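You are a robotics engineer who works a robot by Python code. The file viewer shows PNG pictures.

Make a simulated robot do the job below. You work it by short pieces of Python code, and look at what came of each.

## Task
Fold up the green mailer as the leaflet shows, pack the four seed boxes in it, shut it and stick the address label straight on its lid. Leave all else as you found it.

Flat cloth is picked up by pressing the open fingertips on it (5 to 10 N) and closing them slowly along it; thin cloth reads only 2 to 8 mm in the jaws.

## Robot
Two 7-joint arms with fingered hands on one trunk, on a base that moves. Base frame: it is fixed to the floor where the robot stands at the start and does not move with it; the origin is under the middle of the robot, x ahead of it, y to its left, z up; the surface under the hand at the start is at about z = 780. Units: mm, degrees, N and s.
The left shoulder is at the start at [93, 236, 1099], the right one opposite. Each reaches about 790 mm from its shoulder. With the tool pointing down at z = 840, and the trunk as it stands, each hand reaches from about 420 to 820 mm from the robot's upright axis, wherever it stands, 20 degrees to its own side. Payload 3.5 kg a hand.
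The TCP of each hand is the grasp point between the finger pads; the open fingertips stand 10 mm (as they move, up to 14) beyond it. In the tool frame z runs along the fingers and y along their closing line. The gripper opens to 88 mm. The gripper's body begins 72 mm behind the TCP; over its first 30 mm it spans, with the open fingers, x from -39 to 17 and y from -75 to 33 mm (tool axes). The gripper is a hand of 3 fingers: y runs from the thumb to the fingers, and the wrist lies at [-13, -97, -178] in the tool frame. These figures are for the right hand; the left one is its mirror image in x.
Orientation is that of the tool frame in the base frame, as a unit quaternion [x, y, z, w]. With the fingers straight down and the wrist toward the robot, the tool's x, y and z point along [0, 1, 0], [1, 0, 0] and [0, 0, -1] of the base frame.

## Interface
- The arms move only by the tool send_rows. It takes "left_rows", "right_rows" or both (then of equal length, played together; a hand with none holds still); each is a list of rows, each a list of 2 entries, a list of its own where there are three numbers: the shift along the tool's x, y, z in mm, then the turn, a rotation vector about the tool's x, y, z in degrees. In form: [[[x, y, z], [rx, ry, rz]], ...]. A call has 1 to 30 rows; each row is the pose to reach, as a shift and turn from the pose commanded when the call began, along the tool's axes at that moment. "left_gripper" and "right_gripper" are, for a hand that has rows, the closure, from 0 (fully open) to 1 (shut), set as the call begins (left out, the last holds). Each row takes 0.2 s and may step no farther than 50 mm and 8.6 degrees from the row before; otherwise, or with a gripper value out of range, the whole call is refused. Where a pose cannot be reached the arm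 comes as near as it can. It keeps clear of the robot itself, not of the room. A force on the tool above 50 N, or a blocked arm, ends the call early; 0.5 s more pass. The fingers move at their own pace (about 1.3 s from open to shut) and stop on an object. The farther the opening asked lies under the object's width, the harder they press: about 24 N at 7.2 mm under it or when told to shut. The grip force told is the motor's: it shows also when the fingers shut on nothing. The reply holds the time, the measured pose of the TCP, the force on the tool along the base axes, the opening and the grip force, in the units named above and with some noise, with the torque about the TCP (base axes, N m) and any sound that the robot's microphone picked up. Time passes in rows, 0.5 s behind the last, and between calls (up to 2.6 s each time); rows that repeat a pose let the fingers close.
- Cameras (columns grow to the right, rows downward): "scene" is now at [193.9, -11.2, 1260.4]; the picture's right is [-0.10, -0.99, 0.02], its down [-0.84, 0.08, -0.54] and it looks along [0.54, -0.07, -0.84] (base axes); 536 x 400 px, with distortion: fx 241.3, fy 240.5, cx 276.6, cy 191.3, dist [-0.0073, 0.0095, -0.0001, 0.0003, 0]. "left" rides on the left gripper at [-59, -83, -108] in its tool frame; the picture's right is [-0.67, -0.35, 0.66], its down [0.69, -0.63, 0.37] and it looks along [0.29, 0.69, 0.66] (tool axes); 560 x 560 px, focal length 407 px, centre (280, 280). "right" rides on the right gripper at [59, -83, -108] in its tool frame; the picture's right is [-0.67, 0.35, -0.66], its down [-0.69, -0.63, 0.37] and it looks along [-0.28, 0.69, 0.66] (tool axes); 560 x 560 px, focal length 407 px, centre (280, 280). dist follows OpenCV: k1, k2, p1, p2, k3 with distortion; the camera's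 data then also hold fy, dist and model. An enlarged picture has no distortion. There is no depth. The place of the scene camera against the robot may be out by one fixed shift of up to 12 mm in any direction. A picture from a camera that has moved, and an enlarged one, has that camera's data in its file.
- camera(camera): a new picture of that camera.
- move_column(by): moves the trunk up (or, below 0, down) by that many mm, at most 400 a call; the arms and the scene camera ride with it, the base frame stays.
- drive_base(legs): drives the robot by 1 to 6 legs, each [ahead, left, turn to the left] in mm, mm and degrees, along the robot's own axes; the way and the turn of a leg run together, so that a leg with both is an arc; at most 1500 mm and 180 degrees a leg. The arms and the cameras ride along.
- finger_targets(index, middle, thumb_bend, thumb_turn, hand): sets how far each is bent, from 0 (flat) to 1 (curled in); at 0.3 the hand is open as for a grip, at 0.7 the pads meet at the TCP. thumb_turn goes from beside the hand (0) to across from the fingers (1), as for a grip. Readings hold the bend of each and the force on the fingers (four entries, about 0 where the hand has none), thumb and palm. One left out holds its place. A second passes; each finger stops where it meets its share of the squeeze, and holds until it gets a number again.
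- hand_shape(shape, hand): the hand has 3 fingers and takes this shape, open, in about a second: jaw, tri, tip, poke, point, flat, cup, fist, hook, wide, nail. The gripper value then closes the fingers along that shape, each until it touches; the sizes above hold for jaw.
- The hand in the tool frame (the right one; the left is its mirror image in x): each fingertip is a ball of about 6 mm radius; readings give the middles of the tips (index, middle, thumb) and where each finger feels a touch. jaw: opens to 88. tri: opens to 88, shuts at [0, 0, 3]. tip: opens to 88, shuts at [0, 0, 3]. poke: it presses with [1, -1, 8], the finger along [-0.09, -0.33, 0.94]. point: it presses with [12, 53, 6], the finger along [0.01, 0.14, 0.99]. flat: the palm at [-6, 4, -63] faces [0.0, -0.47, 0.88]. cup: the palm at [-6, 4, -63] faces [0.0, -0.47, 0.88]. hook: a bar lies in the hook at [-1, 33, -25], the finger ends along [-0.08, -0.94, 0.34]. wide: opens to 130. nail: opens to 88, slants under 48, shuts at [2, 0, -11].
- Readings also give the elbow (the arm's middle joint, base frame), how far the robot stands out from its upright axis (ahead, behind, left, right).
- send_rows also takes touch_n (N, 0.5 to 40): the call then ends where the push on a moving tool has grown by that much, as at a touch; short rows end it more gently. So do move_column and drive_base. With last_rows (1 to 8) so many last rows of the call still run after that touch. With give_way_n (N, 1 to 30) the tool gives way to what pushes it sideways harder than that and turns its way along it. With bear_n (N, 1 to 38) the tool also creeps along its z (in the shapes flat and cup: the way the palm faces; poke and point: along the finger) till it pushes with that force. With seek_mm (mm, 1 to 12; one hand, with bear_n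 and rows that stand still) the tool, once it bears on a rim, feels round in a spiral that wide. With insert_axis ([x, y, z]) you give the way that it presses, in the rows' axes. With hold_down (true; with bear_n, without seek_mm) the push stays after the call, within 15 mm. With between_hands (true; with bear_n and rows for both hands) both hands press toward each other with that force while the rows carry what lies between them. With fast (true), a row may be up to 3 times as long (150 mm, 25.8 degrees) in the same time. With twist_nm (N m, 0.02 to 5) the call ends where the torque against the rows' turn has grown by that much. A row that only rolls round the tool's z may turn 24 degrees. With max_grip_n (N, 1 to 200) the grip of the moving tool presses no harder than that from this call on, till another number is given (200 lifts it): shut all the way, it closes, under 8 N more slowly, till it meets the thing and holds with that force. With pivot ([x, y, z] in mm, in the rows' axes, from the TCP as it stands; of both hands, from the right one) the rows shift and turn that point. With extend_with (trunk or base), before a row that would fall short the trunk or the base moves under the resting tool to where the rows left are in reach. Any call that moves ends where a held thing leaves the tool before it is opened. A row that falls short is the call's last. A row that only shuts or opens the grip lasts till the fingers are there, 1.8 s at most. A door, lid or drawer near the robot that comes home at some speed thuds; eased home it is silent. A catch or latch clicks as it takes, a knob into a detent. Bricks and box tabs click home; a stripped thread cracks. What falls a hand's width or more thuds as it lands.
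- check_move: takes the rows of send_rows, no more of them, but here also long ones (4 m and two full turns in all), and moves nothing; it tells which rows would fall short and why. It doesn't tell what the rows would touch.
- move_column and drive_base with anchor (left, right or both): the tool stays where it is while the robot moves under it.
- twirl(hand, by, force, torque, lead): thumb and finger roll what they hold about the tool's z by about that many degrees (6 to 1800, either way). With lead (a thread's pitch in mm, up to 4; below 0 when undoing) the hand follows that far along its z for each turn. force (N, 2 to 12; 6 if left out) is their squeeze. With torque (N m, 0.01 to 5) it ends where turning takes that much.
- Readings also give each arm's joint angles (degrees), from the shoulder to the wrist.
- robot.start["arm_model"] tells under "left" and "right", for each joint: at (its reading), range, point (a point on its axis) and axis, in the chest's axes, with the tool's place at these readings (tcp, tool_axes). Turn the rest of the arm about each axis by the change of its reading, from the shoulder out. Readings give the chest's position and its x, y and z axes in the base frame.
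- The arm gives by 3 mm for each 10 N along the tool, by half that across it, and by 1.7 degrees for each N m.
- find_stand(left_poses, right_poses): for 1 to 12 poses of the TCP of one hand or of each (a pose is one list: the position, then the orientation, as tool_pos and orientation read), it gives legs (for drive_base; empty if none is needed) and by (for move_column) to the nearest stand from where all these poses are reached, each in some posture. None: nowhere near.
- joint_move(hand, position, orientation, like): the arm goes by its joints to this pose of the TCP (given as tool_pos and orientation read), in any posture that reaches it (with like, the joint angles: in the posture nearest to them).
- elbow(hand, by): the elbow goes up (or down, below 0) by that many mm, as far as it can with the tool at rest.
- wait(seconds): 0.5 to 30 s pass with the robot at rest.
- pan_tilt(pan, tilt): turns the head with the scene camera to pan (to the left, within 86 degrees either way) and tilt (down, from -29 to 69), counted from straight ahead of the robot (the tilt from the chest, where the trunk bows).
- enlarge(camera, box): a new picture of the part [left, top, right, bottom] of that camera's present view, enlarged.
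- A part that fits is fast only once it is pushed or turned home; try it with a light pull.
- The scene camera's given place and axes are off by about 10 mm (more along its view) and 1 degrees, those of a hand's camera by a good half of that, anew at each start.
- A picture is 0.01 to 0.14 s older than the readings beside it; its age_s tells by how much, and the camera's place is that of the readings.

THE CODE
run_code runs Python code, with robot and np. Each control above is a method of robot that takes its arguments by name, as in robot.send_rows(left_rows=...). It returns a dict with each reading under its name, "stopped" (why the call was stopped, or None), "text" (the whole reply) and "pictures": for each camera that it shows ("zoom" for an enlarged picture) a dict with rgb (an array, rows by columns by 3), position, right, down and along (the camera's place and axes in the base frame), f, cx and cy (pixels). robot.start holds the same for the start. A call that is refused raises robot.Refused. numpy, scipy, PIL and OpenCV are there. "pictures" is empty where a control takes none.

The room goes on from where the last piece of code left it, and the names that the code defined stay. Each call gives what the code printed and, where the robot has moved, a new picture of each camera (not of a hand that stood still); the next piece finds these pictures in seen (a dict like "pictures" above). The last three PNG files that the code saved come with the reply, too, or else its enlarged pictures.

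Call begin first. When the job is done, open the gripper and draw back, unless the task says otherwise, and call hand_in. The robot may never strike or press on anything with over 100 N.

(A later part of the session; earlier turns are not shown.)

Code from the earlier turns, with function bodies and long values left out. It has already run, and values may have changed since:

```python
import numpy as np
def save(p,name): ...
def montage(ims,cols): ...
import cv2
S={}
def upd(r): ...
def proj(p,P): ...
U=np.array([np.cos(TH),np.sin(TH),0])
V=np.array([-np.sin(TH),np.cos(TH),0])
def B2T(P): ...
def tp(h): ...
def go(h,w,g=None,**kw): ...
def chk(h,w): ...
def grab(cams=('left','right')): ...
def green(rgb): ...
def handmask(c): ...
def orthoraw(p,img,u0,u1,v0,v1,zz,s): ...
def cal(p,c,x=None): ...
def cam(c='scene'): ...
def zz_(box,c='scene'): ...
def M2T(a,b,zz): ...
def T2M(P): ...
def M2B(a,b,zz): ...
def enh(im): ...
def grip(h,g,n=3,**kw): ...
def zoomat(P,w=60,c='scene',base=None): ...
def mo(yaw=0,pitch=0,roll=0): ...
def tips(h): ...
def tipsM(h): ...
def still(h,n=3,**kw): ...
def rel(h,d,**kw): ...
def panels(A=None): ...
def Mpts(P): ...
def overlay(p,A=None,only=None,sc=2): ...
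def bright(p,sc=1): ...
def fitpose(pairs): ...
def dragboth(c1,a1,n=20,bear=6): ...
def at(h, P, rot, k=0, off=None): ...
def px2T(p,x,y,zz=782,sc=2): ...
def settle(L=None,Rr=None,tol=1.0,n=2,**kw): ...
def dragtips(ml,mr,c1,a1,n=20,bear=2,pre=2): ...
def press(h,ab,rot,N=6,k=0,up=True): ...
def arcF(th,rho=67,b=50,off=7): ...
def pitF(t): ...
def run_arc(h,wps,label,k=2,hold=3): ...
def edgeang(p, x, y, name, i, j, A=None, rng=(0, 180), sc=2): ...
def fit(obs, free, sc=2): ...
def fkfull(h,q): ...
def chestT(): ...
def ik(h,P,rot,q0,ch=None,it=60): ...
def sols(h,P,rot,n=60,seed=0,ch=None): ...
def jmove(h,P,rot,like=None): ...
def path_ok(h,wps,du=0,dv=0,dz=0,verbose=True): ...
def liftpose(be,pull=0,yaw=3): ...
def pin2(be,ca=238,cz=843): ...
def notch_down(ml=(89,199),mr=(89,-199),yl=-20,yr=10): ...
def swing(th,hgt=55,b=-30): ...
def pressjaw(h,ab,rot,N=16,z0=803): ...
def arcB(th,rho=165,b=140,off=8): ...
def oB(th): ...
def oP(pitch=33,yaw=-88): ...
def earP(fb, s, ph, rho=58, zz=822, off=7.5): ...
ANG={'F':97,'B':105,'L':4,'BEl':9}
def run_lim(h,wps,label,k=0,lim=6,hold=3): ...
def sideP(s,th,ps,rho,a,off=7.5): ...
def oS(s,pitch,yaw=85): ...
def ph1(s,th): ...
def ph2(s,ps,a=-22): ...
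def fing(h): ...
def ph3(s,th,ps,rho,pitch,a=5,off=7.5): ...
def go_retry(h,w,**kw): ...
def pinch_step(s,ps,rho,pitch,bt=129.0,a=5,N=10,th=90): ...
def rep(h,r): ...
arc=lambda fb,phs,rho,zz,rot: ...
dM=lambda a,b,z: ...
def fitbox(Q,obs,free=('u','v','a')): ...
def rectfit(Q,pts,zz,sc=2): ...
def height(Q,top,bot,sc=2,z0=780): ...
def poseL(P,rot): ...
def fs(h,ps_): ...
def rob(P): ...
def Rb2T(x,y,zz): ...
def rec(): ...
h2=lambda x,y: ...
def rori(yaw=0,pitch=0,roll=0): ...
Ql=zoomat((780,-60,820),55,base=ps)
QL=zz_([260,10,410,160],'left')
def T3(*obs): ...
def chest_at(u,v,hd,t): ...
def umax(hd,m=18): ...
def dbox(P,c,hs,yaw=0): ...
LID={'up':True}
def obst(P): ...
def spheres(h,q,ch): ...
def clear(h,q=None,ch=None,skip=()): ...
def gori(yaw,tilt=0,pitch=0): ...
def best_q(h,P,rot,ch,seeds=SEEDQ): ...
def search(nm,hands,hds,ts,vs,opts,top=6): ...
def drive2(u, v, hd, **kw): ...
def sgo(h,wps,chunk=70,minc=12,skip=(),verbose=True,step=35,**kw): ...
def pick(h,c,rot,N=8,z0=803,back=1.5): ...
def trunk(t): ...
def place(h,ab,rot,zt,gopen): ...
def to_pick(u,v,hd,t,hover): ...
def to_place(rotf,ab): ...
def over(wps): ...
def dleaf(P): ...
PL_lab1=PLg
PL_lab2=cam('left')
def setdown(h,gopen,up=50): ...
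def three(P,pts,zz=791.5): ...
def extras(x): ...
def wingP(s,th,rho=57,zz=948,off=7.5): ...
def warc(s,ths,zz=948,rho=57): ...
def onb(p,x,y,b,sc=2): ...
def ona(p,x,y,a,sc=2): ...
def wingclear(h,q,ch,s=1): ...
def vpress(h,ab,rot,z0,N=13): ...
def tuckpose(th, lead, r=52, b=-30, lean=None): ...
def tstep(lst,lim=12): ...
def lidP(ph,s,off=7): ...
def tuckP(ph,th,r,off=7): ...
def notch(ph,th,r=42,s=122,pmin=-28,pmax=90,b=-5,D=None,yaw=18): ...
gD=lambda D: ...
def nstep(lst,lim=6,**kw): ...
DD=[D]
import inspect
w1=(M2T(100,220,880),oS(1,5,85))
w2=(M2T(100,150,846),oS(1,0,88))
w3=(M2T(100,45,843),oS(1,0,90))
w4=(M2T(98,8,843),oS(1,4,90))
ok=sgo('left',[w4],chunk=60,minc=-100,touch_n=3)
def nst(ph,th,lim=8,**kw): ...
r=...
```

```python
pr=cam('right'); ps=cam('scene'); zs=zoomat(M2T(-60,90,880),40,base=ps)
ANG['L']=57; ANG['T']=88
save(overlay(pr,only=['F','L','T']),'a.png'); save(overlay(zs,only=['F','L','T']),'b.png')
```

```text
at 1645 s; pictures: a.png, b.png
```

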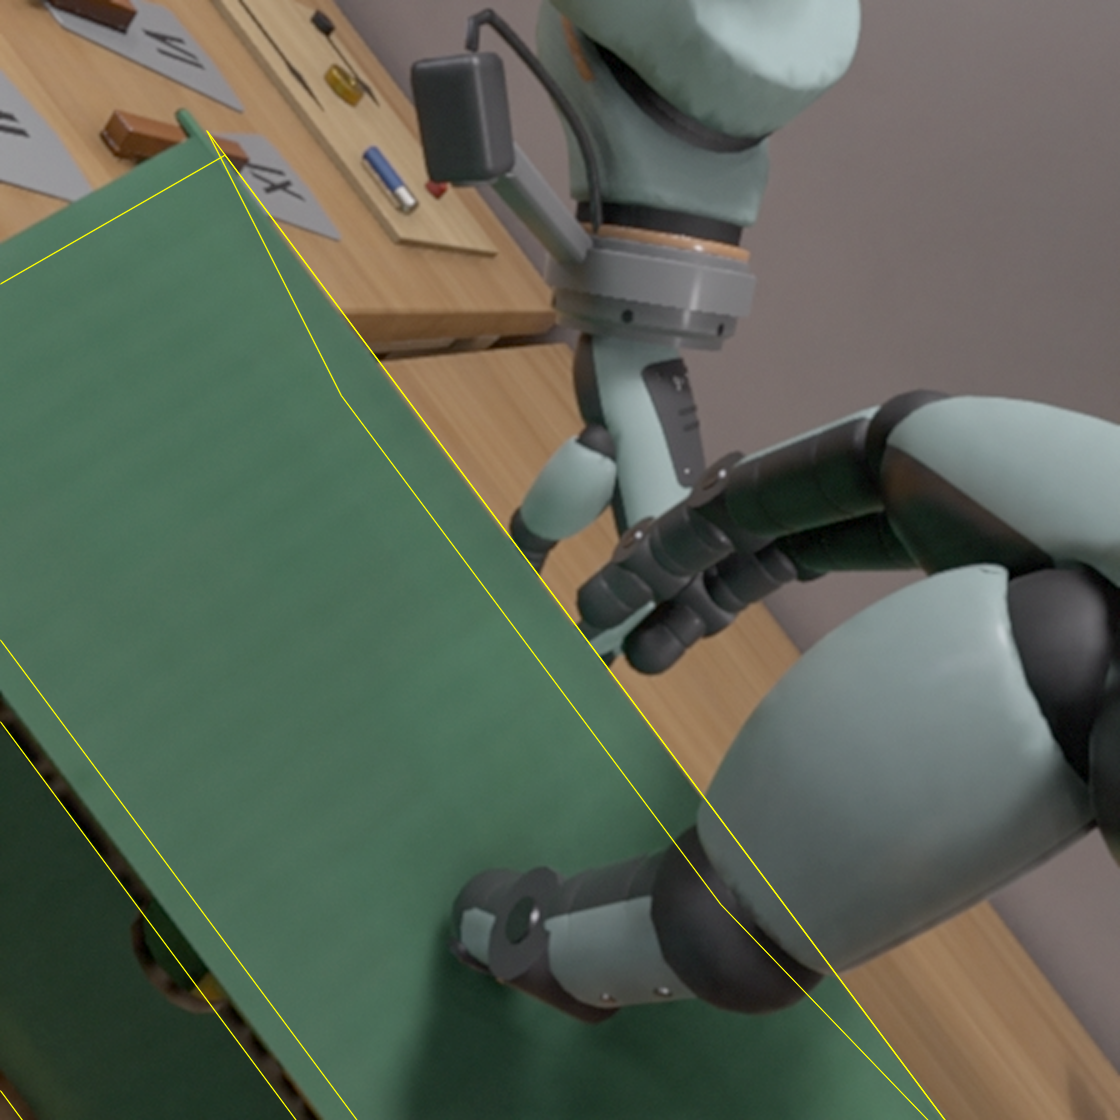

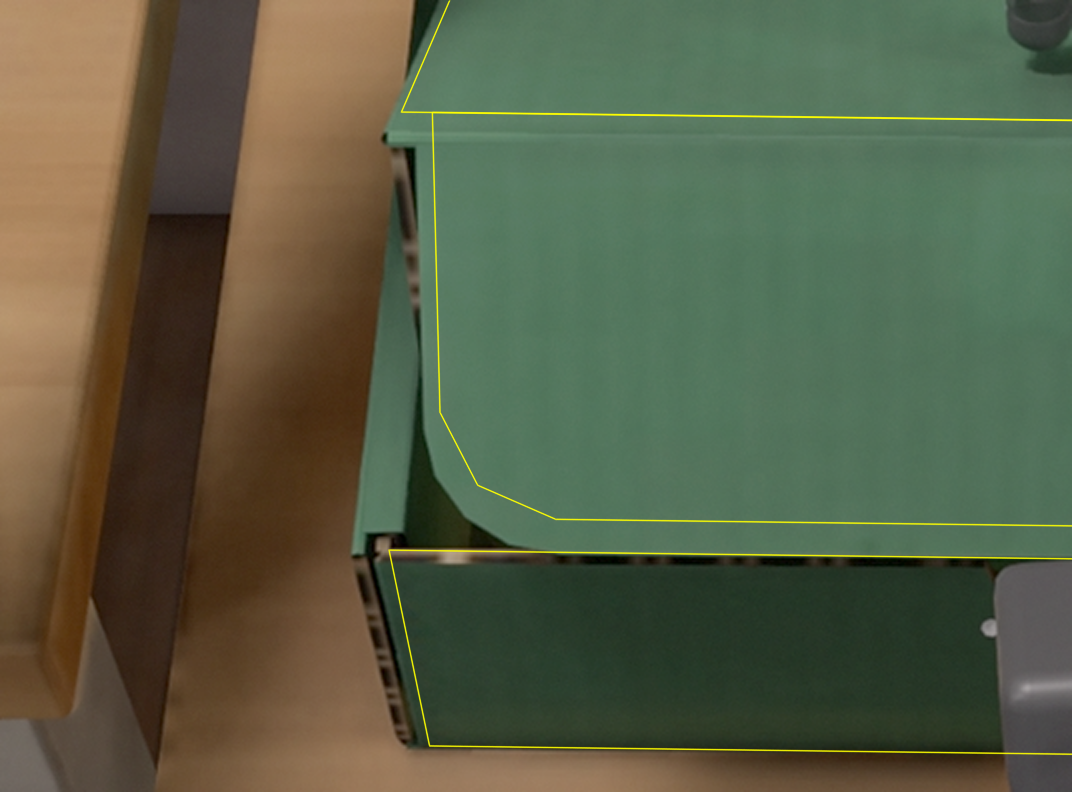

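```python
def edge2(obs):
    # obs: list of (pic,x,y) (2x px) on a line parallel to b -> (a,z)
    A=[];Bv=[]
    for p,x,y in obs:
        q=np.array([(x+.5)/2-.5,(y+.5)/2-.5]); d=p['along']+p['right']*(q[0]-p['cx'])/p['f']+p['down']*(q[1]-p['cy'])/p['f']
        o=T2M(B2Tp(p['position'])) if 'B2Tp' in globals() else T2M(B2T(p['position'])); e=T2M(B2T(p['position']+100*d))-o
        n=np.array([-e[2],e[0]]); n/=np.linalg.norm(n); A.append(n); Bv.append(n@o[[0,2]]); 
    return np.linalg.lstsq(np.array(A),np.array(Bv),rcond=None)[0].round(1)
print(T2M(B2T(pr['position'])),T2M(B2T(zs['position'])))
print('tuck tip',edge2([(pr,160,905),(zs,800,553)]))
print('lid edge',edge2([(pr,450,455),(zs,800,135)]))
print('wall top front',edge2([(pr,100,862),(zs,800,566)]))
```

```text
[-162.21033862   17.31285582 1005.0694502 ] [-350.6975182    38.6067645  1352.03080061]
tuck tip [-109.9  918.2]
lid edge [-49.6 945.6]
wall top front [-112.6  919. ]
at 1645 s; pictures: none, as the robot has not moved
```

```python
r=nst(53,99)
if not r['stopped']: r=nst(54,105)
pr=cam('right'); ps=cam('scene'); zs=zoomat(M2T(-60,90,880),40,base=ps)
ANG['L']=58; ANG['T']=104
save(overlay(pr,only=['F','L','T']),'a.png'); save(overlay(zs,only=['F','L','T']),'b.png')
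```

```text
(53, 99) D 59.6 [[-16.8, 935.3], [-11.6, 935.8], [-68.4, 912.1]] [0.0, 0.0, 0.0, 0.1, 4.4, 0.0] F [-3.5 -0.6  2.1] L [2.4 0.2 0.1] [2.6, 0.0, 0.0, 0.0, 0.0, 0.0] None
(54, 105) D 59.6 [[-15.6, 934.8], [-10.4, 935.3], [-62.8, 908.4]] [0.0, 0.0, 0.0, 0.0, 4.0, 0.0] F [-4.3 -1.8  2.5] L [ 3.9  0.7 -0.1] [3.6, 0.0, 0.0, 0.0, 0.0, 0.0] None
at 1649 s; pictures: scene, right, a.png, b.png
```

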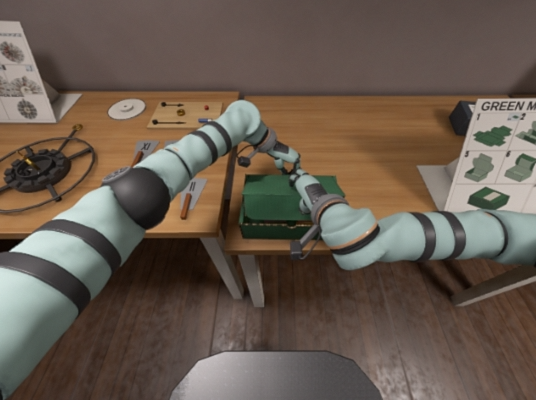

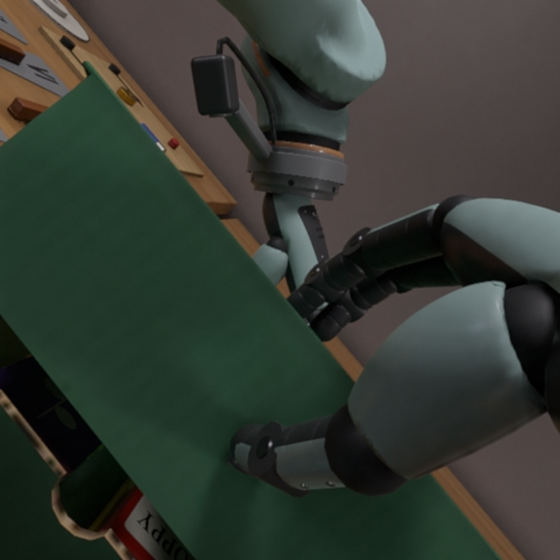

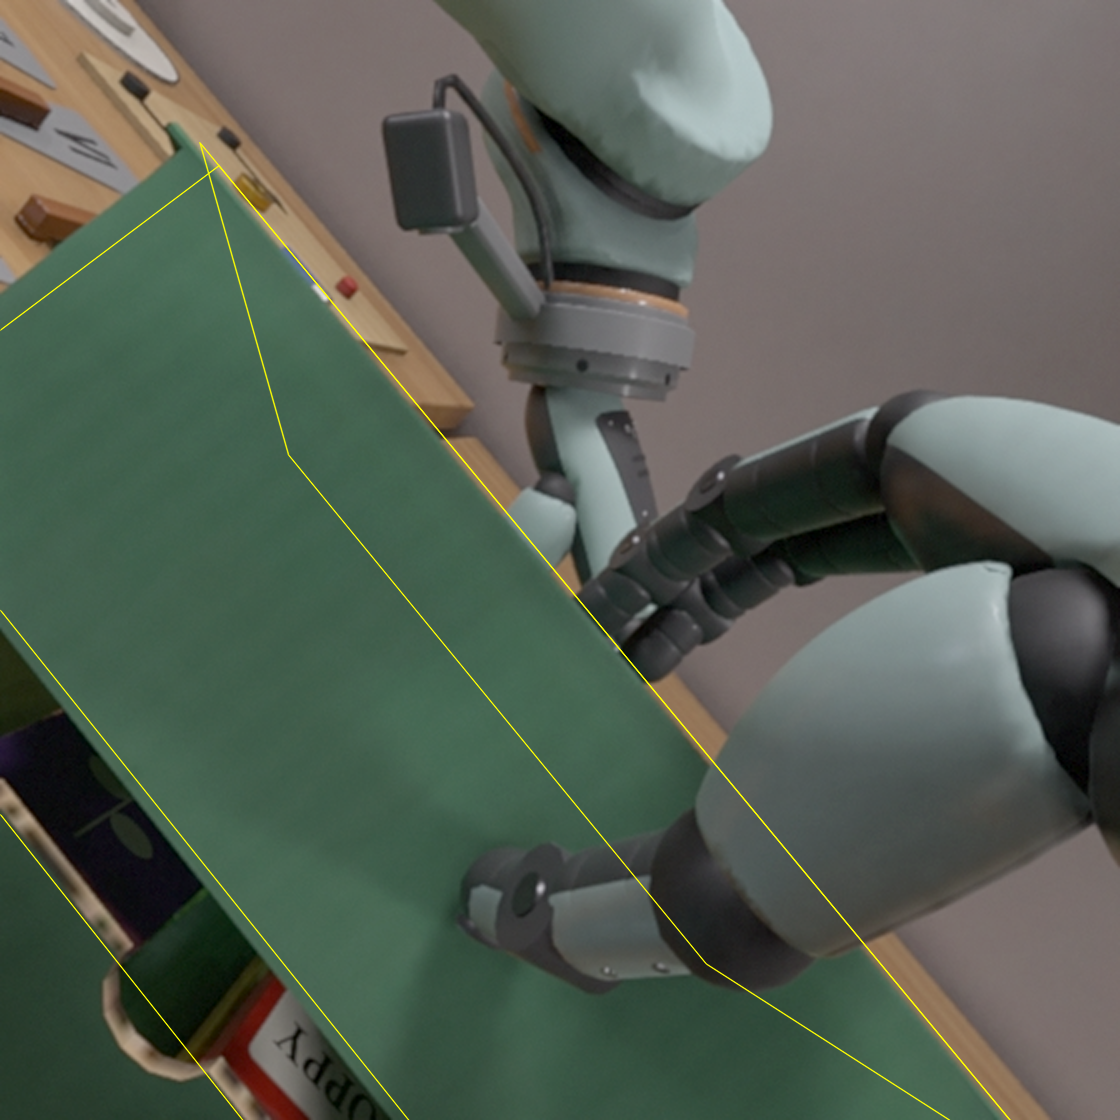

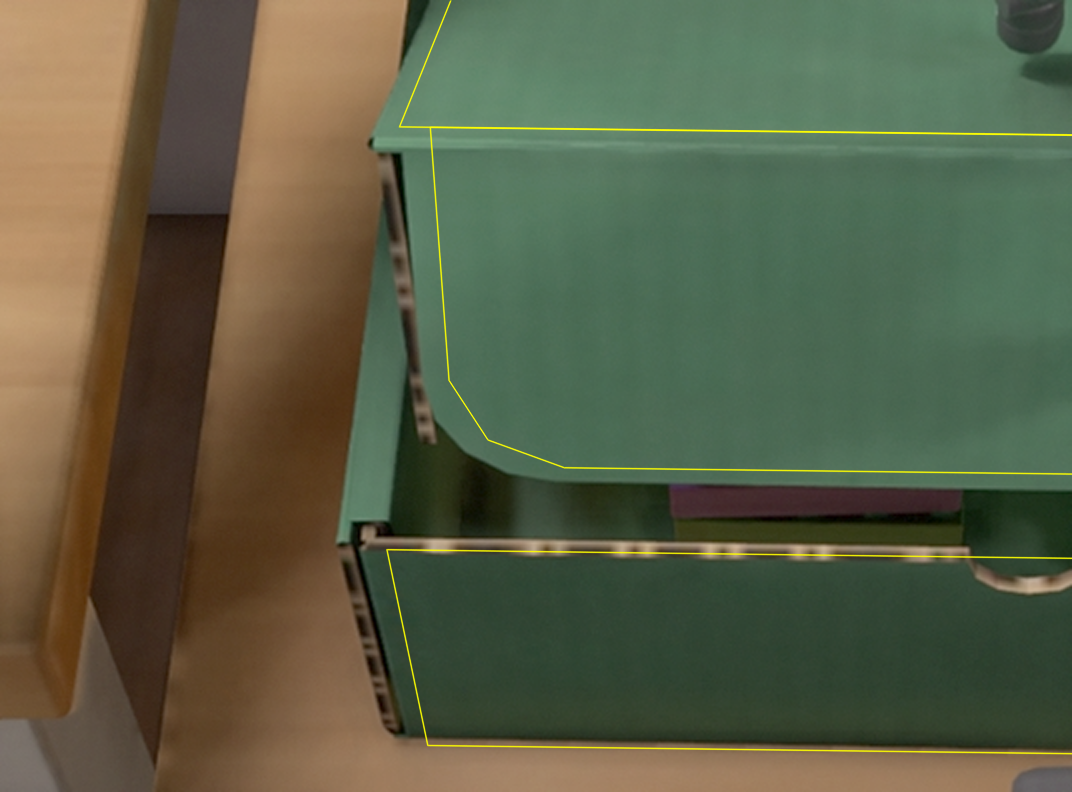

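```python
print(T2M(B2T(pr['position'])))
print('tuck tip',edge2([(pr,240,935),(zs,900,487)]))
print('lid edge',edge2([(pr,450,455),(zs,900,150)]))
print('wall top inner',edge2([(pr,100,900),(zs,900,547)]))
print('wall top outer',edge2([(pr,90,915),(zs,900,559)]))
```

```text
[-170.57593165   15.13004482  976.89401613]
tuck tip [-72.  873.5]
lid edge [-48.2 939.8]
wall top inner [-79.2 865.2]
wall top outer [-81.1 864.3]
at 1649 s; pictures: none, as the robot has not moved
```

```python
for ph,th in ((58,105),(62,105),(65,104)):
    r=nst(ph,th,lim=5)
    if r['stopped']: break
pr=cam('right'); ps=cam('scene'); zs=zoomat(M2T(-60,90,880),40,base=ps); zr=zoomat(M2T(-60,-90,880),40,base=ps)
save(montage([bright(zs),bright(zr)],2),'b.png')
```

```text
(58, 105) D 59.6 [[-18.1, 927.2], [-13.1, 927.8], [-65.1, 897.4]] [0.1, 0.0, 0.0, 0.0, 4.4, 0.1] F [-4.  -1.2  2.2] L [ 3.7  0.7 -0. ] [3.7, 0.1, 0.1, 0.0, 0.0, 0.0] None
(62, 105) D 59.6 [[-25.7, 921.5], [-20.6, 922.2], [-70.5, 888.5]] [0.0, 0.0, 0.0, 0.1, 2.7, 0.0] F [-2.9  0.3  1.9] L [ 3.4  0.5 -0. ] [3.3, 0.0, 0.0, 0.0, 0.0, 0.0] None
(65, 104) D 59.6 [[-29.3, 915.1], [-24.2, 915.7], [-72.7, 878.6]] [0.0, 0.0, 0.0, 0.0, 3.4, 0.1] F [-2.7  1.2  1.6] L [2.6 0.  0.2] [3.0, 0.0, 0.0, 0.0, 0.1, 0.0] None
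at 1653 s; pictures: scene, right, b.png
```

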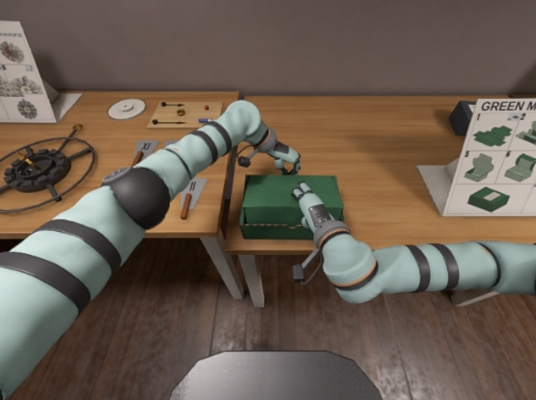

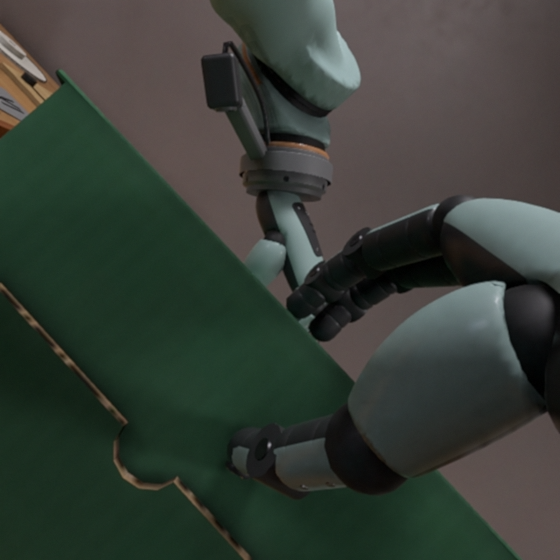

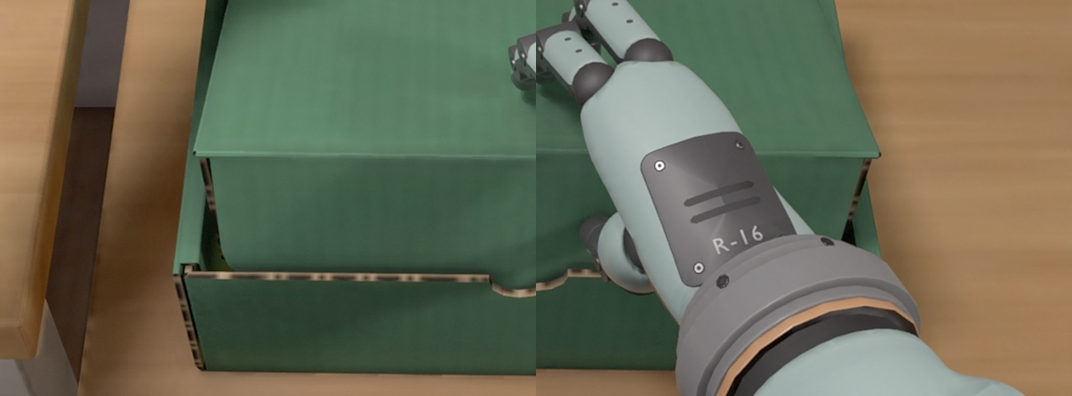

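```python
r=nst(67,103,lim=5)
print(S['right_finger bend'] if 'right_finger bend' in S else [k for k in S if k.startswith('right_')])
r=upd(robot.finger_targets(thumb_bend=0.3,hand='right')); print(tipsM('right'),S['right_finger forces'],B2T(S['right_wrist_force']).round(1),S['left_finger forces']); extras(r)
```

```text
(67, 103) D 59.6 [[-31.3, 912.3], [-26.3, 913.0], [-73.9, 876.2]] [0.0, 0.1, 0.1, 0.1, 3.1, 0.0] F [-3.2 -0.3  1.3] L [2.9 0.2 0.2] [2.9, 0.0, 0.0, 0.0, 0.1, 0.0] None
['right_tool_pos', 'right_orientation', 'right_wrist_force', 'right_wrist_torque', 'right_finger_gap', 'right_grip_force', 'right_shape', 'right_bend', 'right_finger forces', 'right_fingertips', 'right_joint angles', 'right_elbow', 'right_mean force', 'right_touch', 'right_still pressing with']
[[-29.1   5.7 912.9]
 [-24.1  -7.1 913.6]
 [-87.1 -21.2 864.8]] [0.1, 0.0, 0.1, 0.0, 0.1, 0.1] [ 1.2 -0.5 -0.4] [0.7, 0.0, 0.1, 0.1, 0.1, 0.0]
at 1657 s; pictures: scene, right
```

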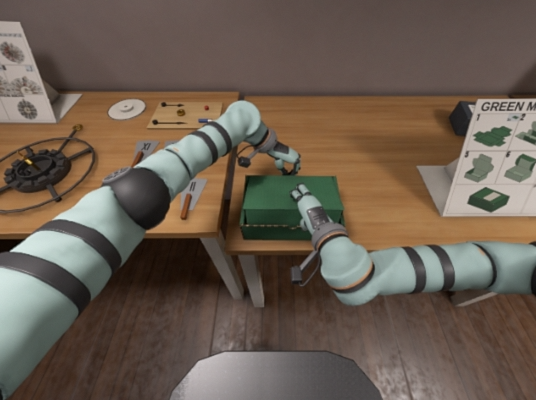

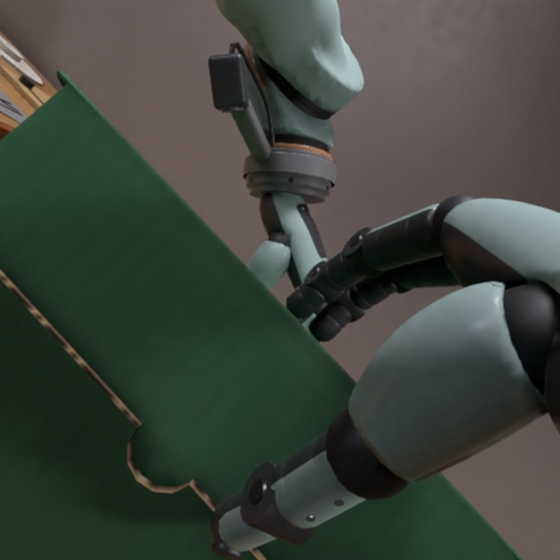

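```python
rot=tp('right')[1]
def lp(ph,s=132,b=6):
    q=lidP(ph,s); return at('right',M2T(q[0],b,q[1]),rot,0)
for ph in (70,75,80,84,87):
    r=go('right',lp(ph),quiet=True,step=3,hold=3,touch_n=6)
    print(ph,tipsM('right')[:,[0,2]].tolist(),S['right_finger forces'],'F',B2T(S['right_mean force']).round(1),'L',B2T(S['left_mean force']).round(1),r['stopped']); extras(r)
    if r['stopped']: break
ps=cam('scene'); zs=zoomat(M2T(-60,90,860),40,base=ps); zr=zoomat(M2T(-30,-90,860),40,base=ps)
save(montage([bright(zs),bright(zr)],2),'b.png')
```

```text
70 [[-40.7, 909.5], [-36.9, 909.1], [-100.0, 860.5]] [0.9, 0.1, 0.0, 0.1, 0.1, 0.1] F [ 0.9 -0.1  0.4] L [ 0.9 -0.  -0.3] None
75 [[-47.1, 897.6], [-42.9, 897.0], [-105.6, 847.8]] [1.3, 0.6, 0.0, 0.1, 0.0, 0.0] F [ 1.  -0.1  1.5] L [0.  0.2 0.4] None
80 [[-49.4, 886.0], [-45.1, 886.5], [-107.9, 837.7]] [0.8, 0.5, 0.1, 0.1, 0.0, 0.1] F [-0.1 -0.   1.4] L [ 0. -0. -0.] None
84 [[-50.2, 878.1], [-45.9, 878.5], [-108.7, 829.3]] [0.8, 0.9, 0.0, 0.1, 0.1, 0.1] F [ 0.  -0.8  1.4] L [ 0.1  0.  -0.1] None
87 [[-52.0, 869.9], [-47.7, 870.3], [-110.5, 821.1]] [0.4, 0.7, 0.1, 0.0, 0.1, 0.0] F [ 0.5 -0.6  1.4] L [-0.2  0.1  0.3] None
at 1665 s; pictures: scene, right, b.png
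```

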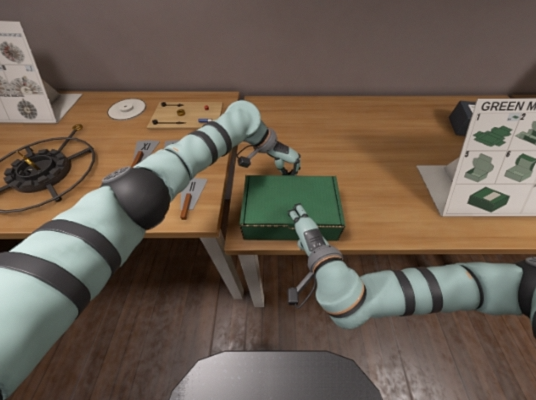

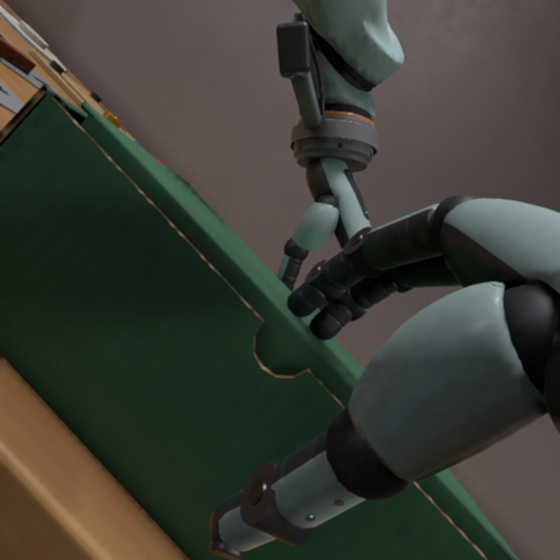

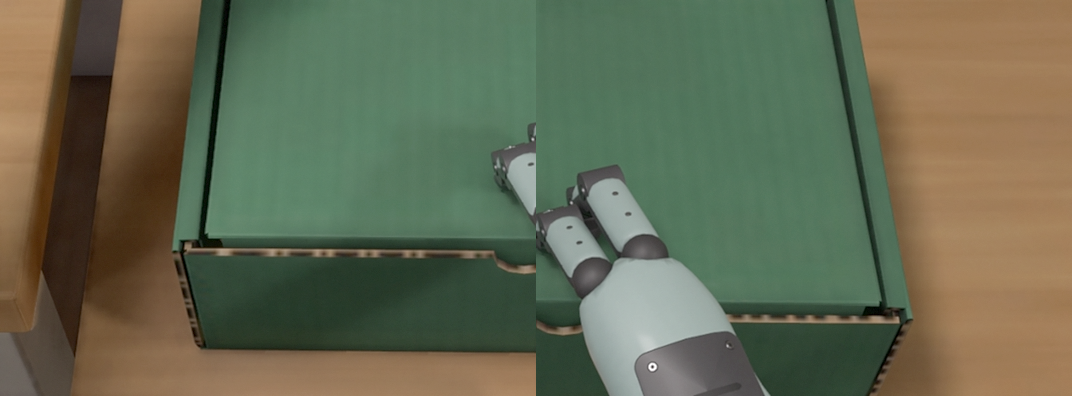

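```python
for zt in (866,863.5,861,859):
    r=go('right',at('right',M2T(-55,6,zt),rot,0),quiet=True,step=1.5,hold=3,touch_n=4)
    F=B2T(S['right_mean force'])
    print(zt,tipsM('right')[:,[0,2]].tolist(),S['right_finger forces'],'F',F.round(1),r['stopped']); extras(r)
    if r['stopped'] or F[2]>3.5: break
```

```text
866 [[-54.5, 867.5], [-50.1, 867.9], [-113.1, 819.3]] [0.3, 0.9, 0.0, 0.0, 0.1, 0.0] F [0.3 0.8 0.9] None
863.5 [[-55.2, 862.2], [-50.9, 862.6], [-113.8, 813.6]] [0.2, 0.8, 0.0, 0.0, 0.0, 0.1] F [-0.1 -0.6  1. ] None
861 [[-55.6, 861.6], [-51.3, 862.1], [-114.0, 813.0]] [0.2, 0.8, 0.0, 0.0, 0.1, 0.1] F [0.1 0.  0.8] None
859 [[-56.9, 860.4], [-51.5, 862.8], [-115.2, 811.6]] [0.8, 3.5, 0.1, 0.0, 0.1, 0.0] F [-0.4  0.1  4. ] None
at 1670 s; pictures: scene, right
```

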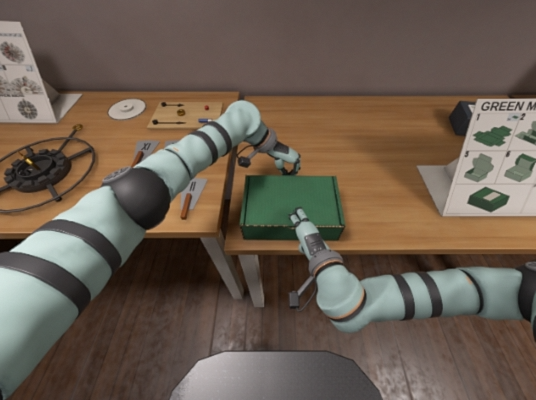

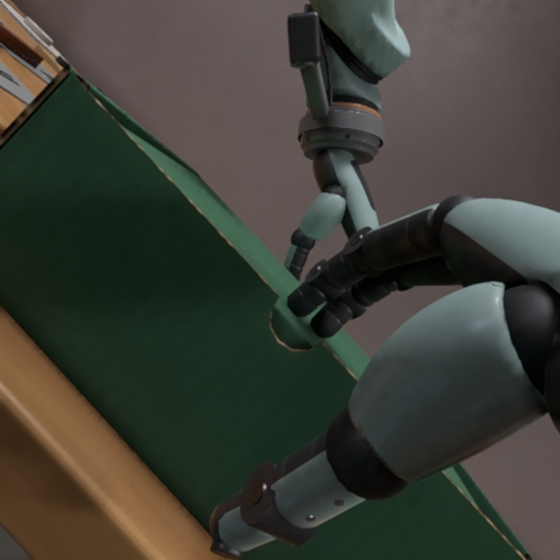

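```python
r=rel('right',(-3,0,14),quiet=True,step=4); r=rel('right',(-25,-10,50),quiet=True,step=20)
r=rel('left',(10,10,0),quiet=True,step=5)
ok=sgo('left',[(M2T(100,120,900),oS(1,5,88))],chunk=70,minc=-100,touch_n=4)
ps=cam('scene'); zs=zoomat(M2T(0,0,850),70,base=ps)
save(bright(zs,2),'b.png')
```

```text
[479. 657. 870.] [76.0, 23.0, -55.0, 42.0, 127.0, -79.0, -47.0] {'leaf': 448, 'disp': 678, 'wall': 447, 'table': 150, 'tray': 72} err 1.0
[479. 709. 901.] [74.0, 32.0, -52.0, 51.0, 130.0, -82.0, -43.0] {'leaf': 501, 'disp': 733, 'wall': 449, 'table': 181, 'tray': 102} err 2.1
at 1679 s; pictures: scene, right, left, b.png
```

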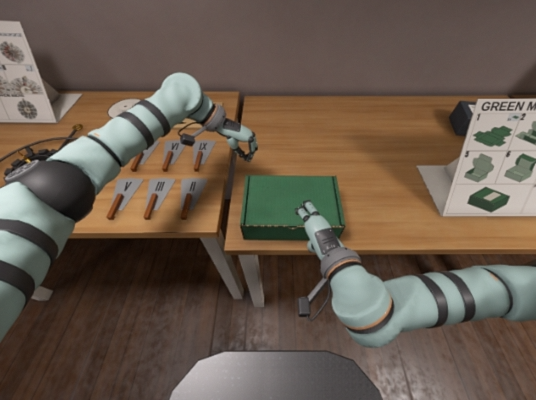

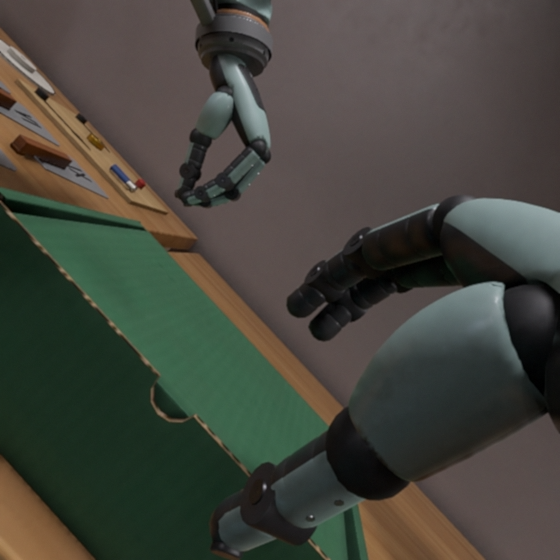

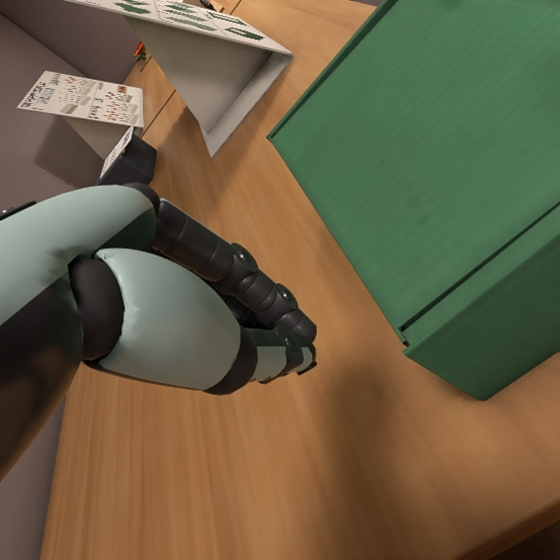

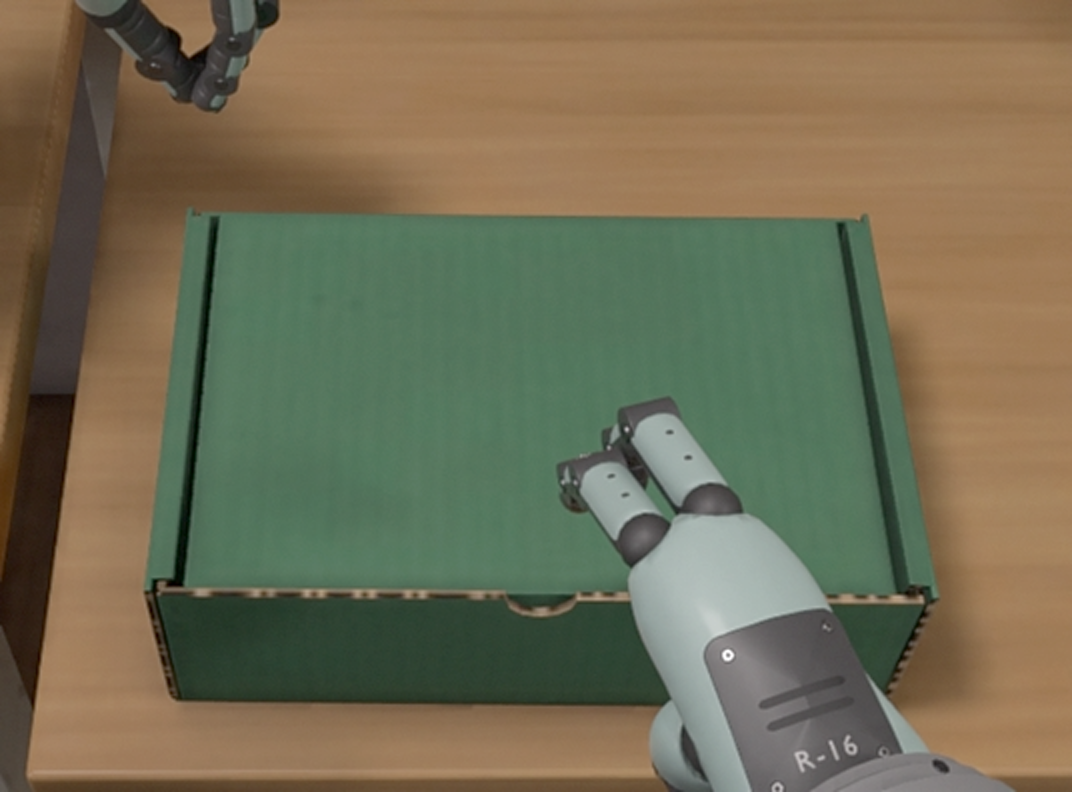

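```python
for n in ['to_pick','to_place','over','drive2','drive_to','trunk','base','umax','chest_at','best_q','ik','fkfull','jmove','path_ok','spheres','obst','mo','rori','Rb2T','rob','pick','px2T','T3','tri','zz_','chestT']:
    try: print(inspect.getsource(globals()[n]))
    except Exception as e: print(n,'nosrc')
print(type(PL_lab1),type(PL_lab2),type(QL),type(Ql))
save(montage([bright(PL_lab1),bright(PL_lab2),bright(QL),bright(Ql)],2),'a.png')
```

```text
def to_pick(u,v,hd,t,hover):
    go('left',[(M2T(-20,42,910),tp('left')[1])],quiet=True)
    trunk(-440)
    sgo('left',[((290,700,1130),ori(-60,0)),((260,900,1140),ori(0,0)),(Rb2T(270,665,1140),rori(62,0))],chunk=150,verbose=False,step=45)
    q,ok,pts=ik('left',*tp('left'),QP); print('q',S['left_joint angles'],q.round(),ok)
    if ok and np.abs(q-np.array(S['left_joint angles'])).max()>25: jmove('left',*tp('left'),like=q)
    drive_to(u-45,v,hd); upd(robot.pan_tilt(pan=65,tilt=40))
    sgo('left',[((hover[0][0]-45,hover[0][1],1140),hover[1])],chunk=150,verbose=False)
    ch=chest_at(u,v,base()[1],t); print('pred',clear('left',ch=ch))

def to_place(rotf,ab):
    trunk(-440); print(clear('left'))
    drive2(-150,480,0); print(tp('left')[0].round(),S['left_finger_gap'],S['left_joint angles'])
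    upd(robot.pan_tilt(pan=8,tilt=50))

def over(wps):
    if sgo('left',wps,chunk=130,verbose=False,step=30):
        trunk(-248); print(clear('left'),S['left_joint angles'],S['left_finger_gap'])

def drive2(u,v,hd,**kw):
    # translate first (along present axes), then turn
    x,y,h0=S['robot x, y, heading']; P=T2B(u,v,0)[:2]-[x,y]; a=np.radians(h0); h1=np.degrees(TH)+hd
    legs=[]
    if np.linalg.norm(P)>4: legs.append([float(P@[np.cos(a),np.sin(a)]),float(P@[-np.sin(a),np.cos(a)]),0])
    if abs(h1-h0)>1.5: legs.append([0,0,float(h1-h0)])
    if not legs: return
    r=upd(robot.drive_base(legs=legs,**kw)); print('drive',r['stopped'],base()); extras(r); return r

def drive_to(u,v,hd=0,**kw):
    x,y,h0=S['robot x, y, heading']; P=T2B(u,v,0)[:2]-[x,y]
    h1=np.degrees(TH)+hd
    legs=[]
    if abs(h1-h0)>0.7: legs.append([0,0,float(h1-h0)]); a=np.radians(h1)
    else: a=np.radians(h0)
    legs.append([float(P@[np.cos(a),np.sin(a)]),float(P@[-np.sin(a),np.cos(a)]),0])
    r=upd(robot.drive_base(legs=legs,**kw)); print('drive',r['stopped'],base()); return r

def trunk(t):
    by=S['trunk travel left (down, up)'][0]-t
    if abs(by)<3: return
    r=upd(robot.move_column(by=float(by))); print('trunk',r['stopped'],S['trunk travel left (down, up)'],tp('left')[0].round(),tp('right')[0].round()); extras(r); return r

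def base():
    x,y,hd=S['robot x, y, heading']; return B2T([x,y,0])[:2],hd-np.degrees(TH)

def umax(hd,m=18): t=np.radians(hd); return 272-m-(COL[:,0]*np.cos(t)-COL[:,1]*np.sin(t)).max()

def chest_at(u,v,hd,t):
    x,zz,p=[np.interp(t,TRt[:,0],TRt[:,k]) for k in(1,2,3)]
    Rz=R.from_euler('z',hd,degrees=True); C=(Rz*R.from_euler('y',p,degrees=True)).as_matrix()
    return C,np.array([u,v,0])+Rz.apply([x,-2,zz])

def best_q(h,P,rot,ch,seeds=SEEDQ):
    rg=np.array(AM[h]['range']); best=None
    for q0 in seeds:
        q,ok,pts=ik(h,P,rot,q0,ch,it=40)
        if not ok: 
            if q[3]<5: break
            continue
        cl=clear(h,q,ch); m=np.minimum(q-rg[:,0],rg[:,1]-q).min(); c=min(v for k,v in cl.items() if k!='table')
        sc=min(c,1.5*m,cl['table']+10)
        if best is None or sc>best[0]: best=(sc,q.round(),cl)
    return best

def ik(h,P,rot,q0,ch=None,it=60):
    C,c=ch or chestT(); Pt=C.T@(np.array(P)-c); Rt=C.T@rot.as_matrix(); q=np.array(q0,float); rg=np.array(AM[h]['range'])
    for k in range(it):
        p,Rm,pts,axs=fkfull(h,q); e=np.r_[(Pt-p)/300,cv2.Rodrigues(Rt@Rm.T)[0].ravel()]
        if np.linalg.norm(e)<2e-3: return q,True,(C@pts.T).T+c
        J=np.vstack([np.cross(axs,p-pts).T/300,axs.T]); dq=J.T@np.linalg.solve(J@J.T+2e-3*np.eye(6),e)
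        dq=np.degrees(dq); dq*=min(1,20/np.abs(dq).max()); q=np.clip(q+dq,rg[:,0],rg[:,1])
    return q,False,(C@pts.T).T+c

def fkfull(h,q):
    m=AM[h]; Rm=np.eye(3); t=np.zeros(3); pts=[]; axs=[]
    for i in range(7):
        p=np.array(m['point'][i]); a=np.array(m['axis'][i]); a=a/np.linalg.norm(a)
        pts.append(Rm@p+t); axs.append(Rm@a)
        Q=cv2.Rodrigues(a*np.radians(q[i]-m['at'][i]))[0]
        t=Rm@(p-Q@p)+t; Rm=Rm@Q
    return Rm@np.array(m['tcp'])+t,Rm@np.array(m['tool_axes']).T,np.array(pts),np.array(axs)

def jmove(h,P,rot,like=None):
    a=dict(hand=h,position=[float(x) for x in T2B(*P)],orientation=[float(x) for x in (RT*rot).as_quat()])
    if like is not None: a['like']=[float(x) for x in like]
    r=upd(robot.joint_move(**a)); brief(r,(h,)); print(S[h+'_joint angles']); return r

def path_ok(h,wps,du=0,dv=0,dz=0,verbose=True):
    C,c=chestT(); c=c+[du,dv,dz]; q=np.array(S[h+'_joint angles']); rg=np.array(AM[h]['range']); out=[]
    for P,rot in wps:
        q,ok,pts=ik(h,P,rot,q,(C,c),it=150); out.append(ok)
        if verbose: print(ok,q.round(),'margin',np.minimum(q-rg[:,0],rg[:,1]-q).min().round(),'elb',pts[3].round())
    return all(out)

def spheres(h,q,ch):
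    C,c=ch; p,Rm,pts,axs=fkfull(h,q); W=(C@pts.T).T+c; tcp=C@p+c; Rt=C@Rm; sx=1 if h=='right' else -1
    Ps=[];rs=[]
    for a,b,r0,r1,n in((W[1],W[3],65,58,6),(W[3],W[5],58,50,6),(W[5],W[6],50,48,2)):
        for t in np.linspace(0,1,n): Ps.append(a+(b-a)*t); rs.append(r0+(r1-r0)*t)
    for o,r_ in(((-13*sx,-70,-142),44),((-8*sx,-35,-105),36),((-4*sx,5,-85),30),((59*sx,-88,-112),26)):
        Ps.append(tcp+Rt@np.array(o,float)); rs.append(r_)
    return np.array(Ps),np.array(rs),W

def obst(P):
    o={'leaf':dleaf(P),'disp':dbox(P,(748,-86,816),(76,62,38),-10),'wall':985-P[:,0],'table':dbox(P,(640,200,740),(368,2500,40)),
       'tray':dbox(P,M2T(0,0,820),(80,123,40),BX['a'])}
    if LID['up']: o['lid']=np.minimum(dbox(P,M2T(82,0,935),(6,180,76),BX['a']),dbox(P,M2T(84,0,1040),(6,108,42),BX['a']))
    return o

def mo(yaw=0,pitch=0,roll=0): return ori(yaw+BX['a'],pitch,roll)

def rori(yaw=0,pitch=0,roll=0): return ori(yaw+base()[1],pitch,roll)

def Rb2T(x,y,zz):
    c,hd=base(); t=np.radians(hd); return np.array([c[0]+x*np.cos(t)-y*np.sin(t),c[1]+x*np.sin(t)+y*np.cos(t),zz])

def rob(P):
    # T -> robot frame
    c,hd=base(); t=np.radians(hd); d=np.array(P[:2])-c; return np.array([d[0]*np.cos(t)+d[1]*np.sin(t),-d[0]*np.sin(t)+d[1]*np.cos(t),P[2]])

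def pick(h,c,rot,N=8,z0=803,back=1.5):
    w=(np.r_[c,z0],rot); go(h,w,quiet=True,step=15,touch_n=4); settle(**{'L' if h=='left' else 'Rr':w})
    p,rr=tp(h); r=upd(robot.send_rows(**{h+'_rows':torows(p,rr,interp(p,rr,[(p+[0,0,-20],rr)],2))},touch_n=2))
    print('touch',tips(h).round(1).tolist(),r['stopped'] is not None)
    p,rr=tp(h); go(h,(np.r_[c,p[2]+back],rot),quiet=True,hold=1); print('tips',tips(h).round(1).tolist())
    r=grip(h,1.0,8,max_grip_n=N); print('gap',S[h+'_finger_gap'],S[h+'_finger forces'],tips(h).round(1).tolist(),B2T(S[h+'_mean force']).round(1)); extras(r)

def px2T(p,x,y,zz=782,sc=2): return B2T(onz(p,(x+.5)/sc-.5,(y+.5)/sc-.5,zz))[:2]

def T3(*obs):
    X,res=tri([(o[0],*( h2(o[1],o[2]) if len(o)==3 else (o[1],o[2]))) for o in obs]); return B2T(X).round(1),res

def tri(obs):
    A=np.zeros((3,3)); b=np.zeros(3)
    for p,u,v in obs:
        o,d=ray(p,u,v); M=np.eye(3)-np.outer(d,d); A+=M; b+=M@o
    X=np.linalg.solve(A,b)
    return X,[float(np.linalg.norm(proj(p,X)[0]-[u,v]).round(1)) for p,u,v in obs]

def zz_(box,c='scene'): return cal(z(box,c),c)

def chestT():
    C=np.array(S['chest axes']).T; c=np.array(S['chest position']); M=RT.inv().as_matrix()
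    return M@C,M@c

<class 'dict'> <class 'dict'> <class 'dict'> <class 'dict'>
at 1679 s; pictures: a.png
```

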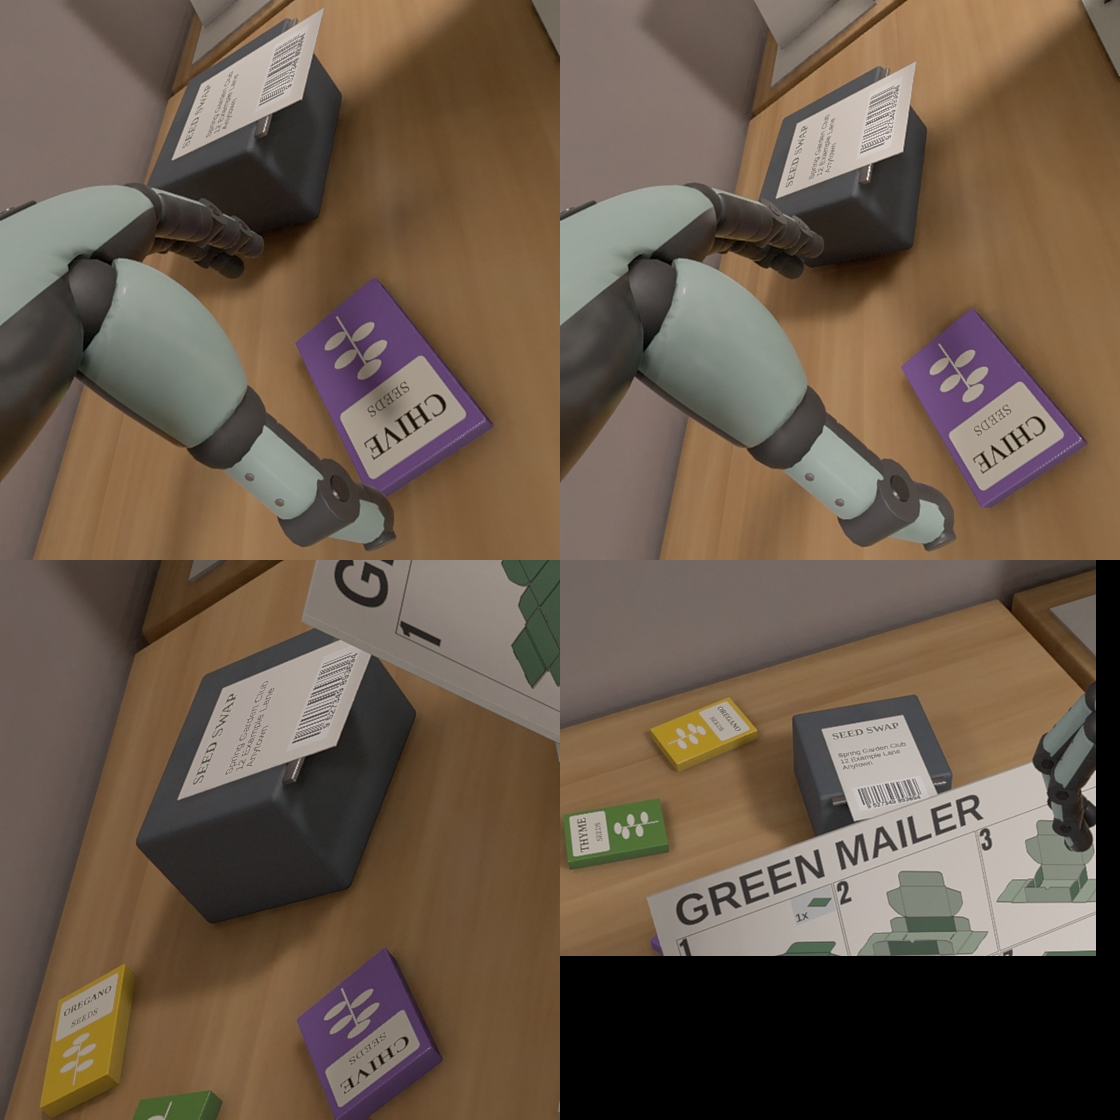

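```python
r=upd(robot.pan_tilt(pan=-42,tilt=35)); ps=cam('scene'); save(bright(ps,2),'a.png')
```

```text
at 1680 s; pictures: scene, a.png
```

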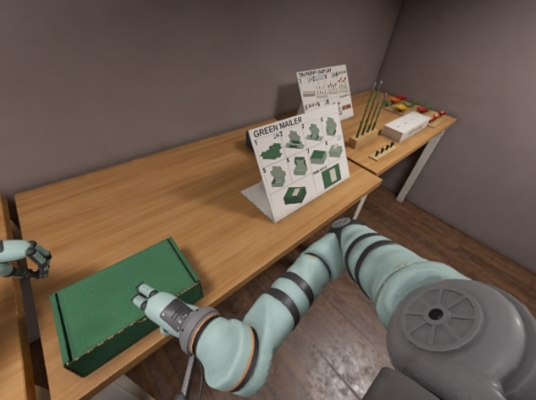

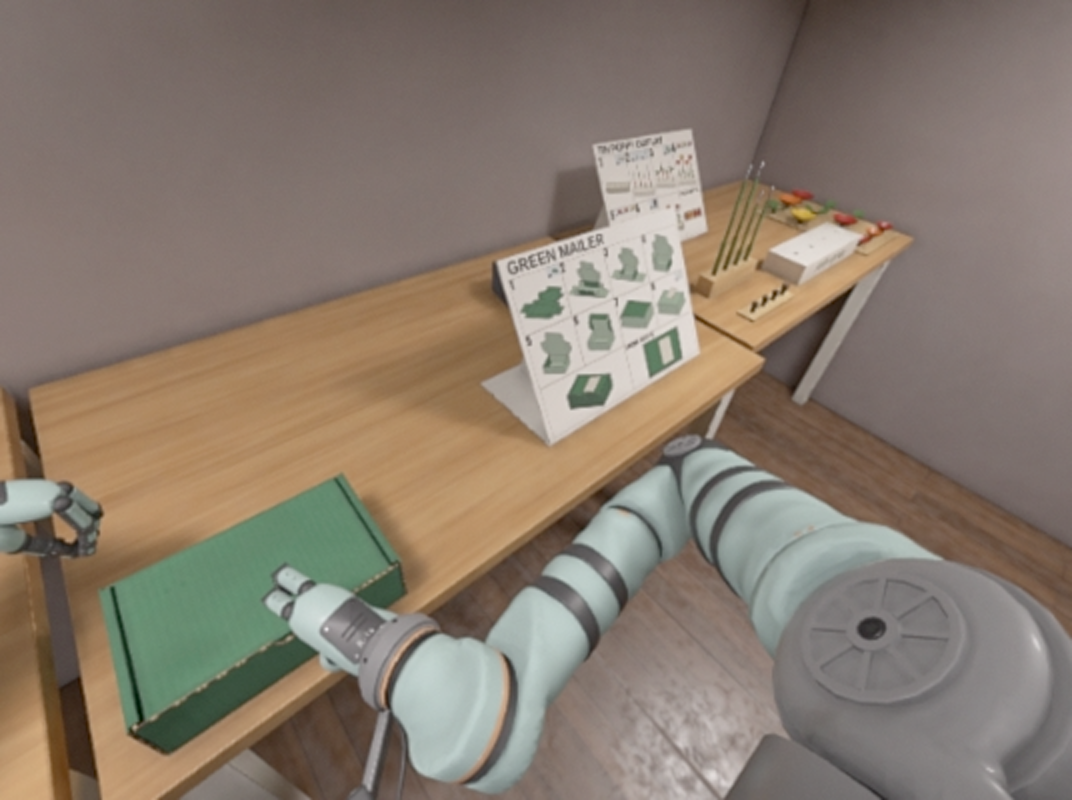

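```python
z1=zz_([300,140,360,195]); z2=zz_([275,175,335,215])
def rect(p,v0,v1,s0,s1,k=5):
    A=np.array([370,783.]); Bv=np.array([523,1041.]); d=(Bv-A)/np.linalg.norm(Bv-A)
    vs=np.arange(v0,v1,-1/k); ss=np.arange(s1,s0,-1/k); Vv,Ss=np.meshgrid(vs,ss)
    P=np.stack([A[0]+d[0]*Ss,Vv,A[1]+d[1]*Ss],-1).reshape(-1,3)
    W=P[:,0:1]*U+P[:,1:2]*V; W[:,2]=P[:,2]
    q=proj(p,W).reshape(*Vv.shape,2).astype(np.float32)
    return cv2.remap(p['rgb'],q[...,0],q[...,1],cv2.INTER_CUBIC)
save(rect(z1,-20,-260,0,220,4),'a.png'); save(bright(z1,2),'b.png'); save(bright(z2,2),'c.png')
```

```text
at 1680 s; pictures: a.png, b.png, c.png
```

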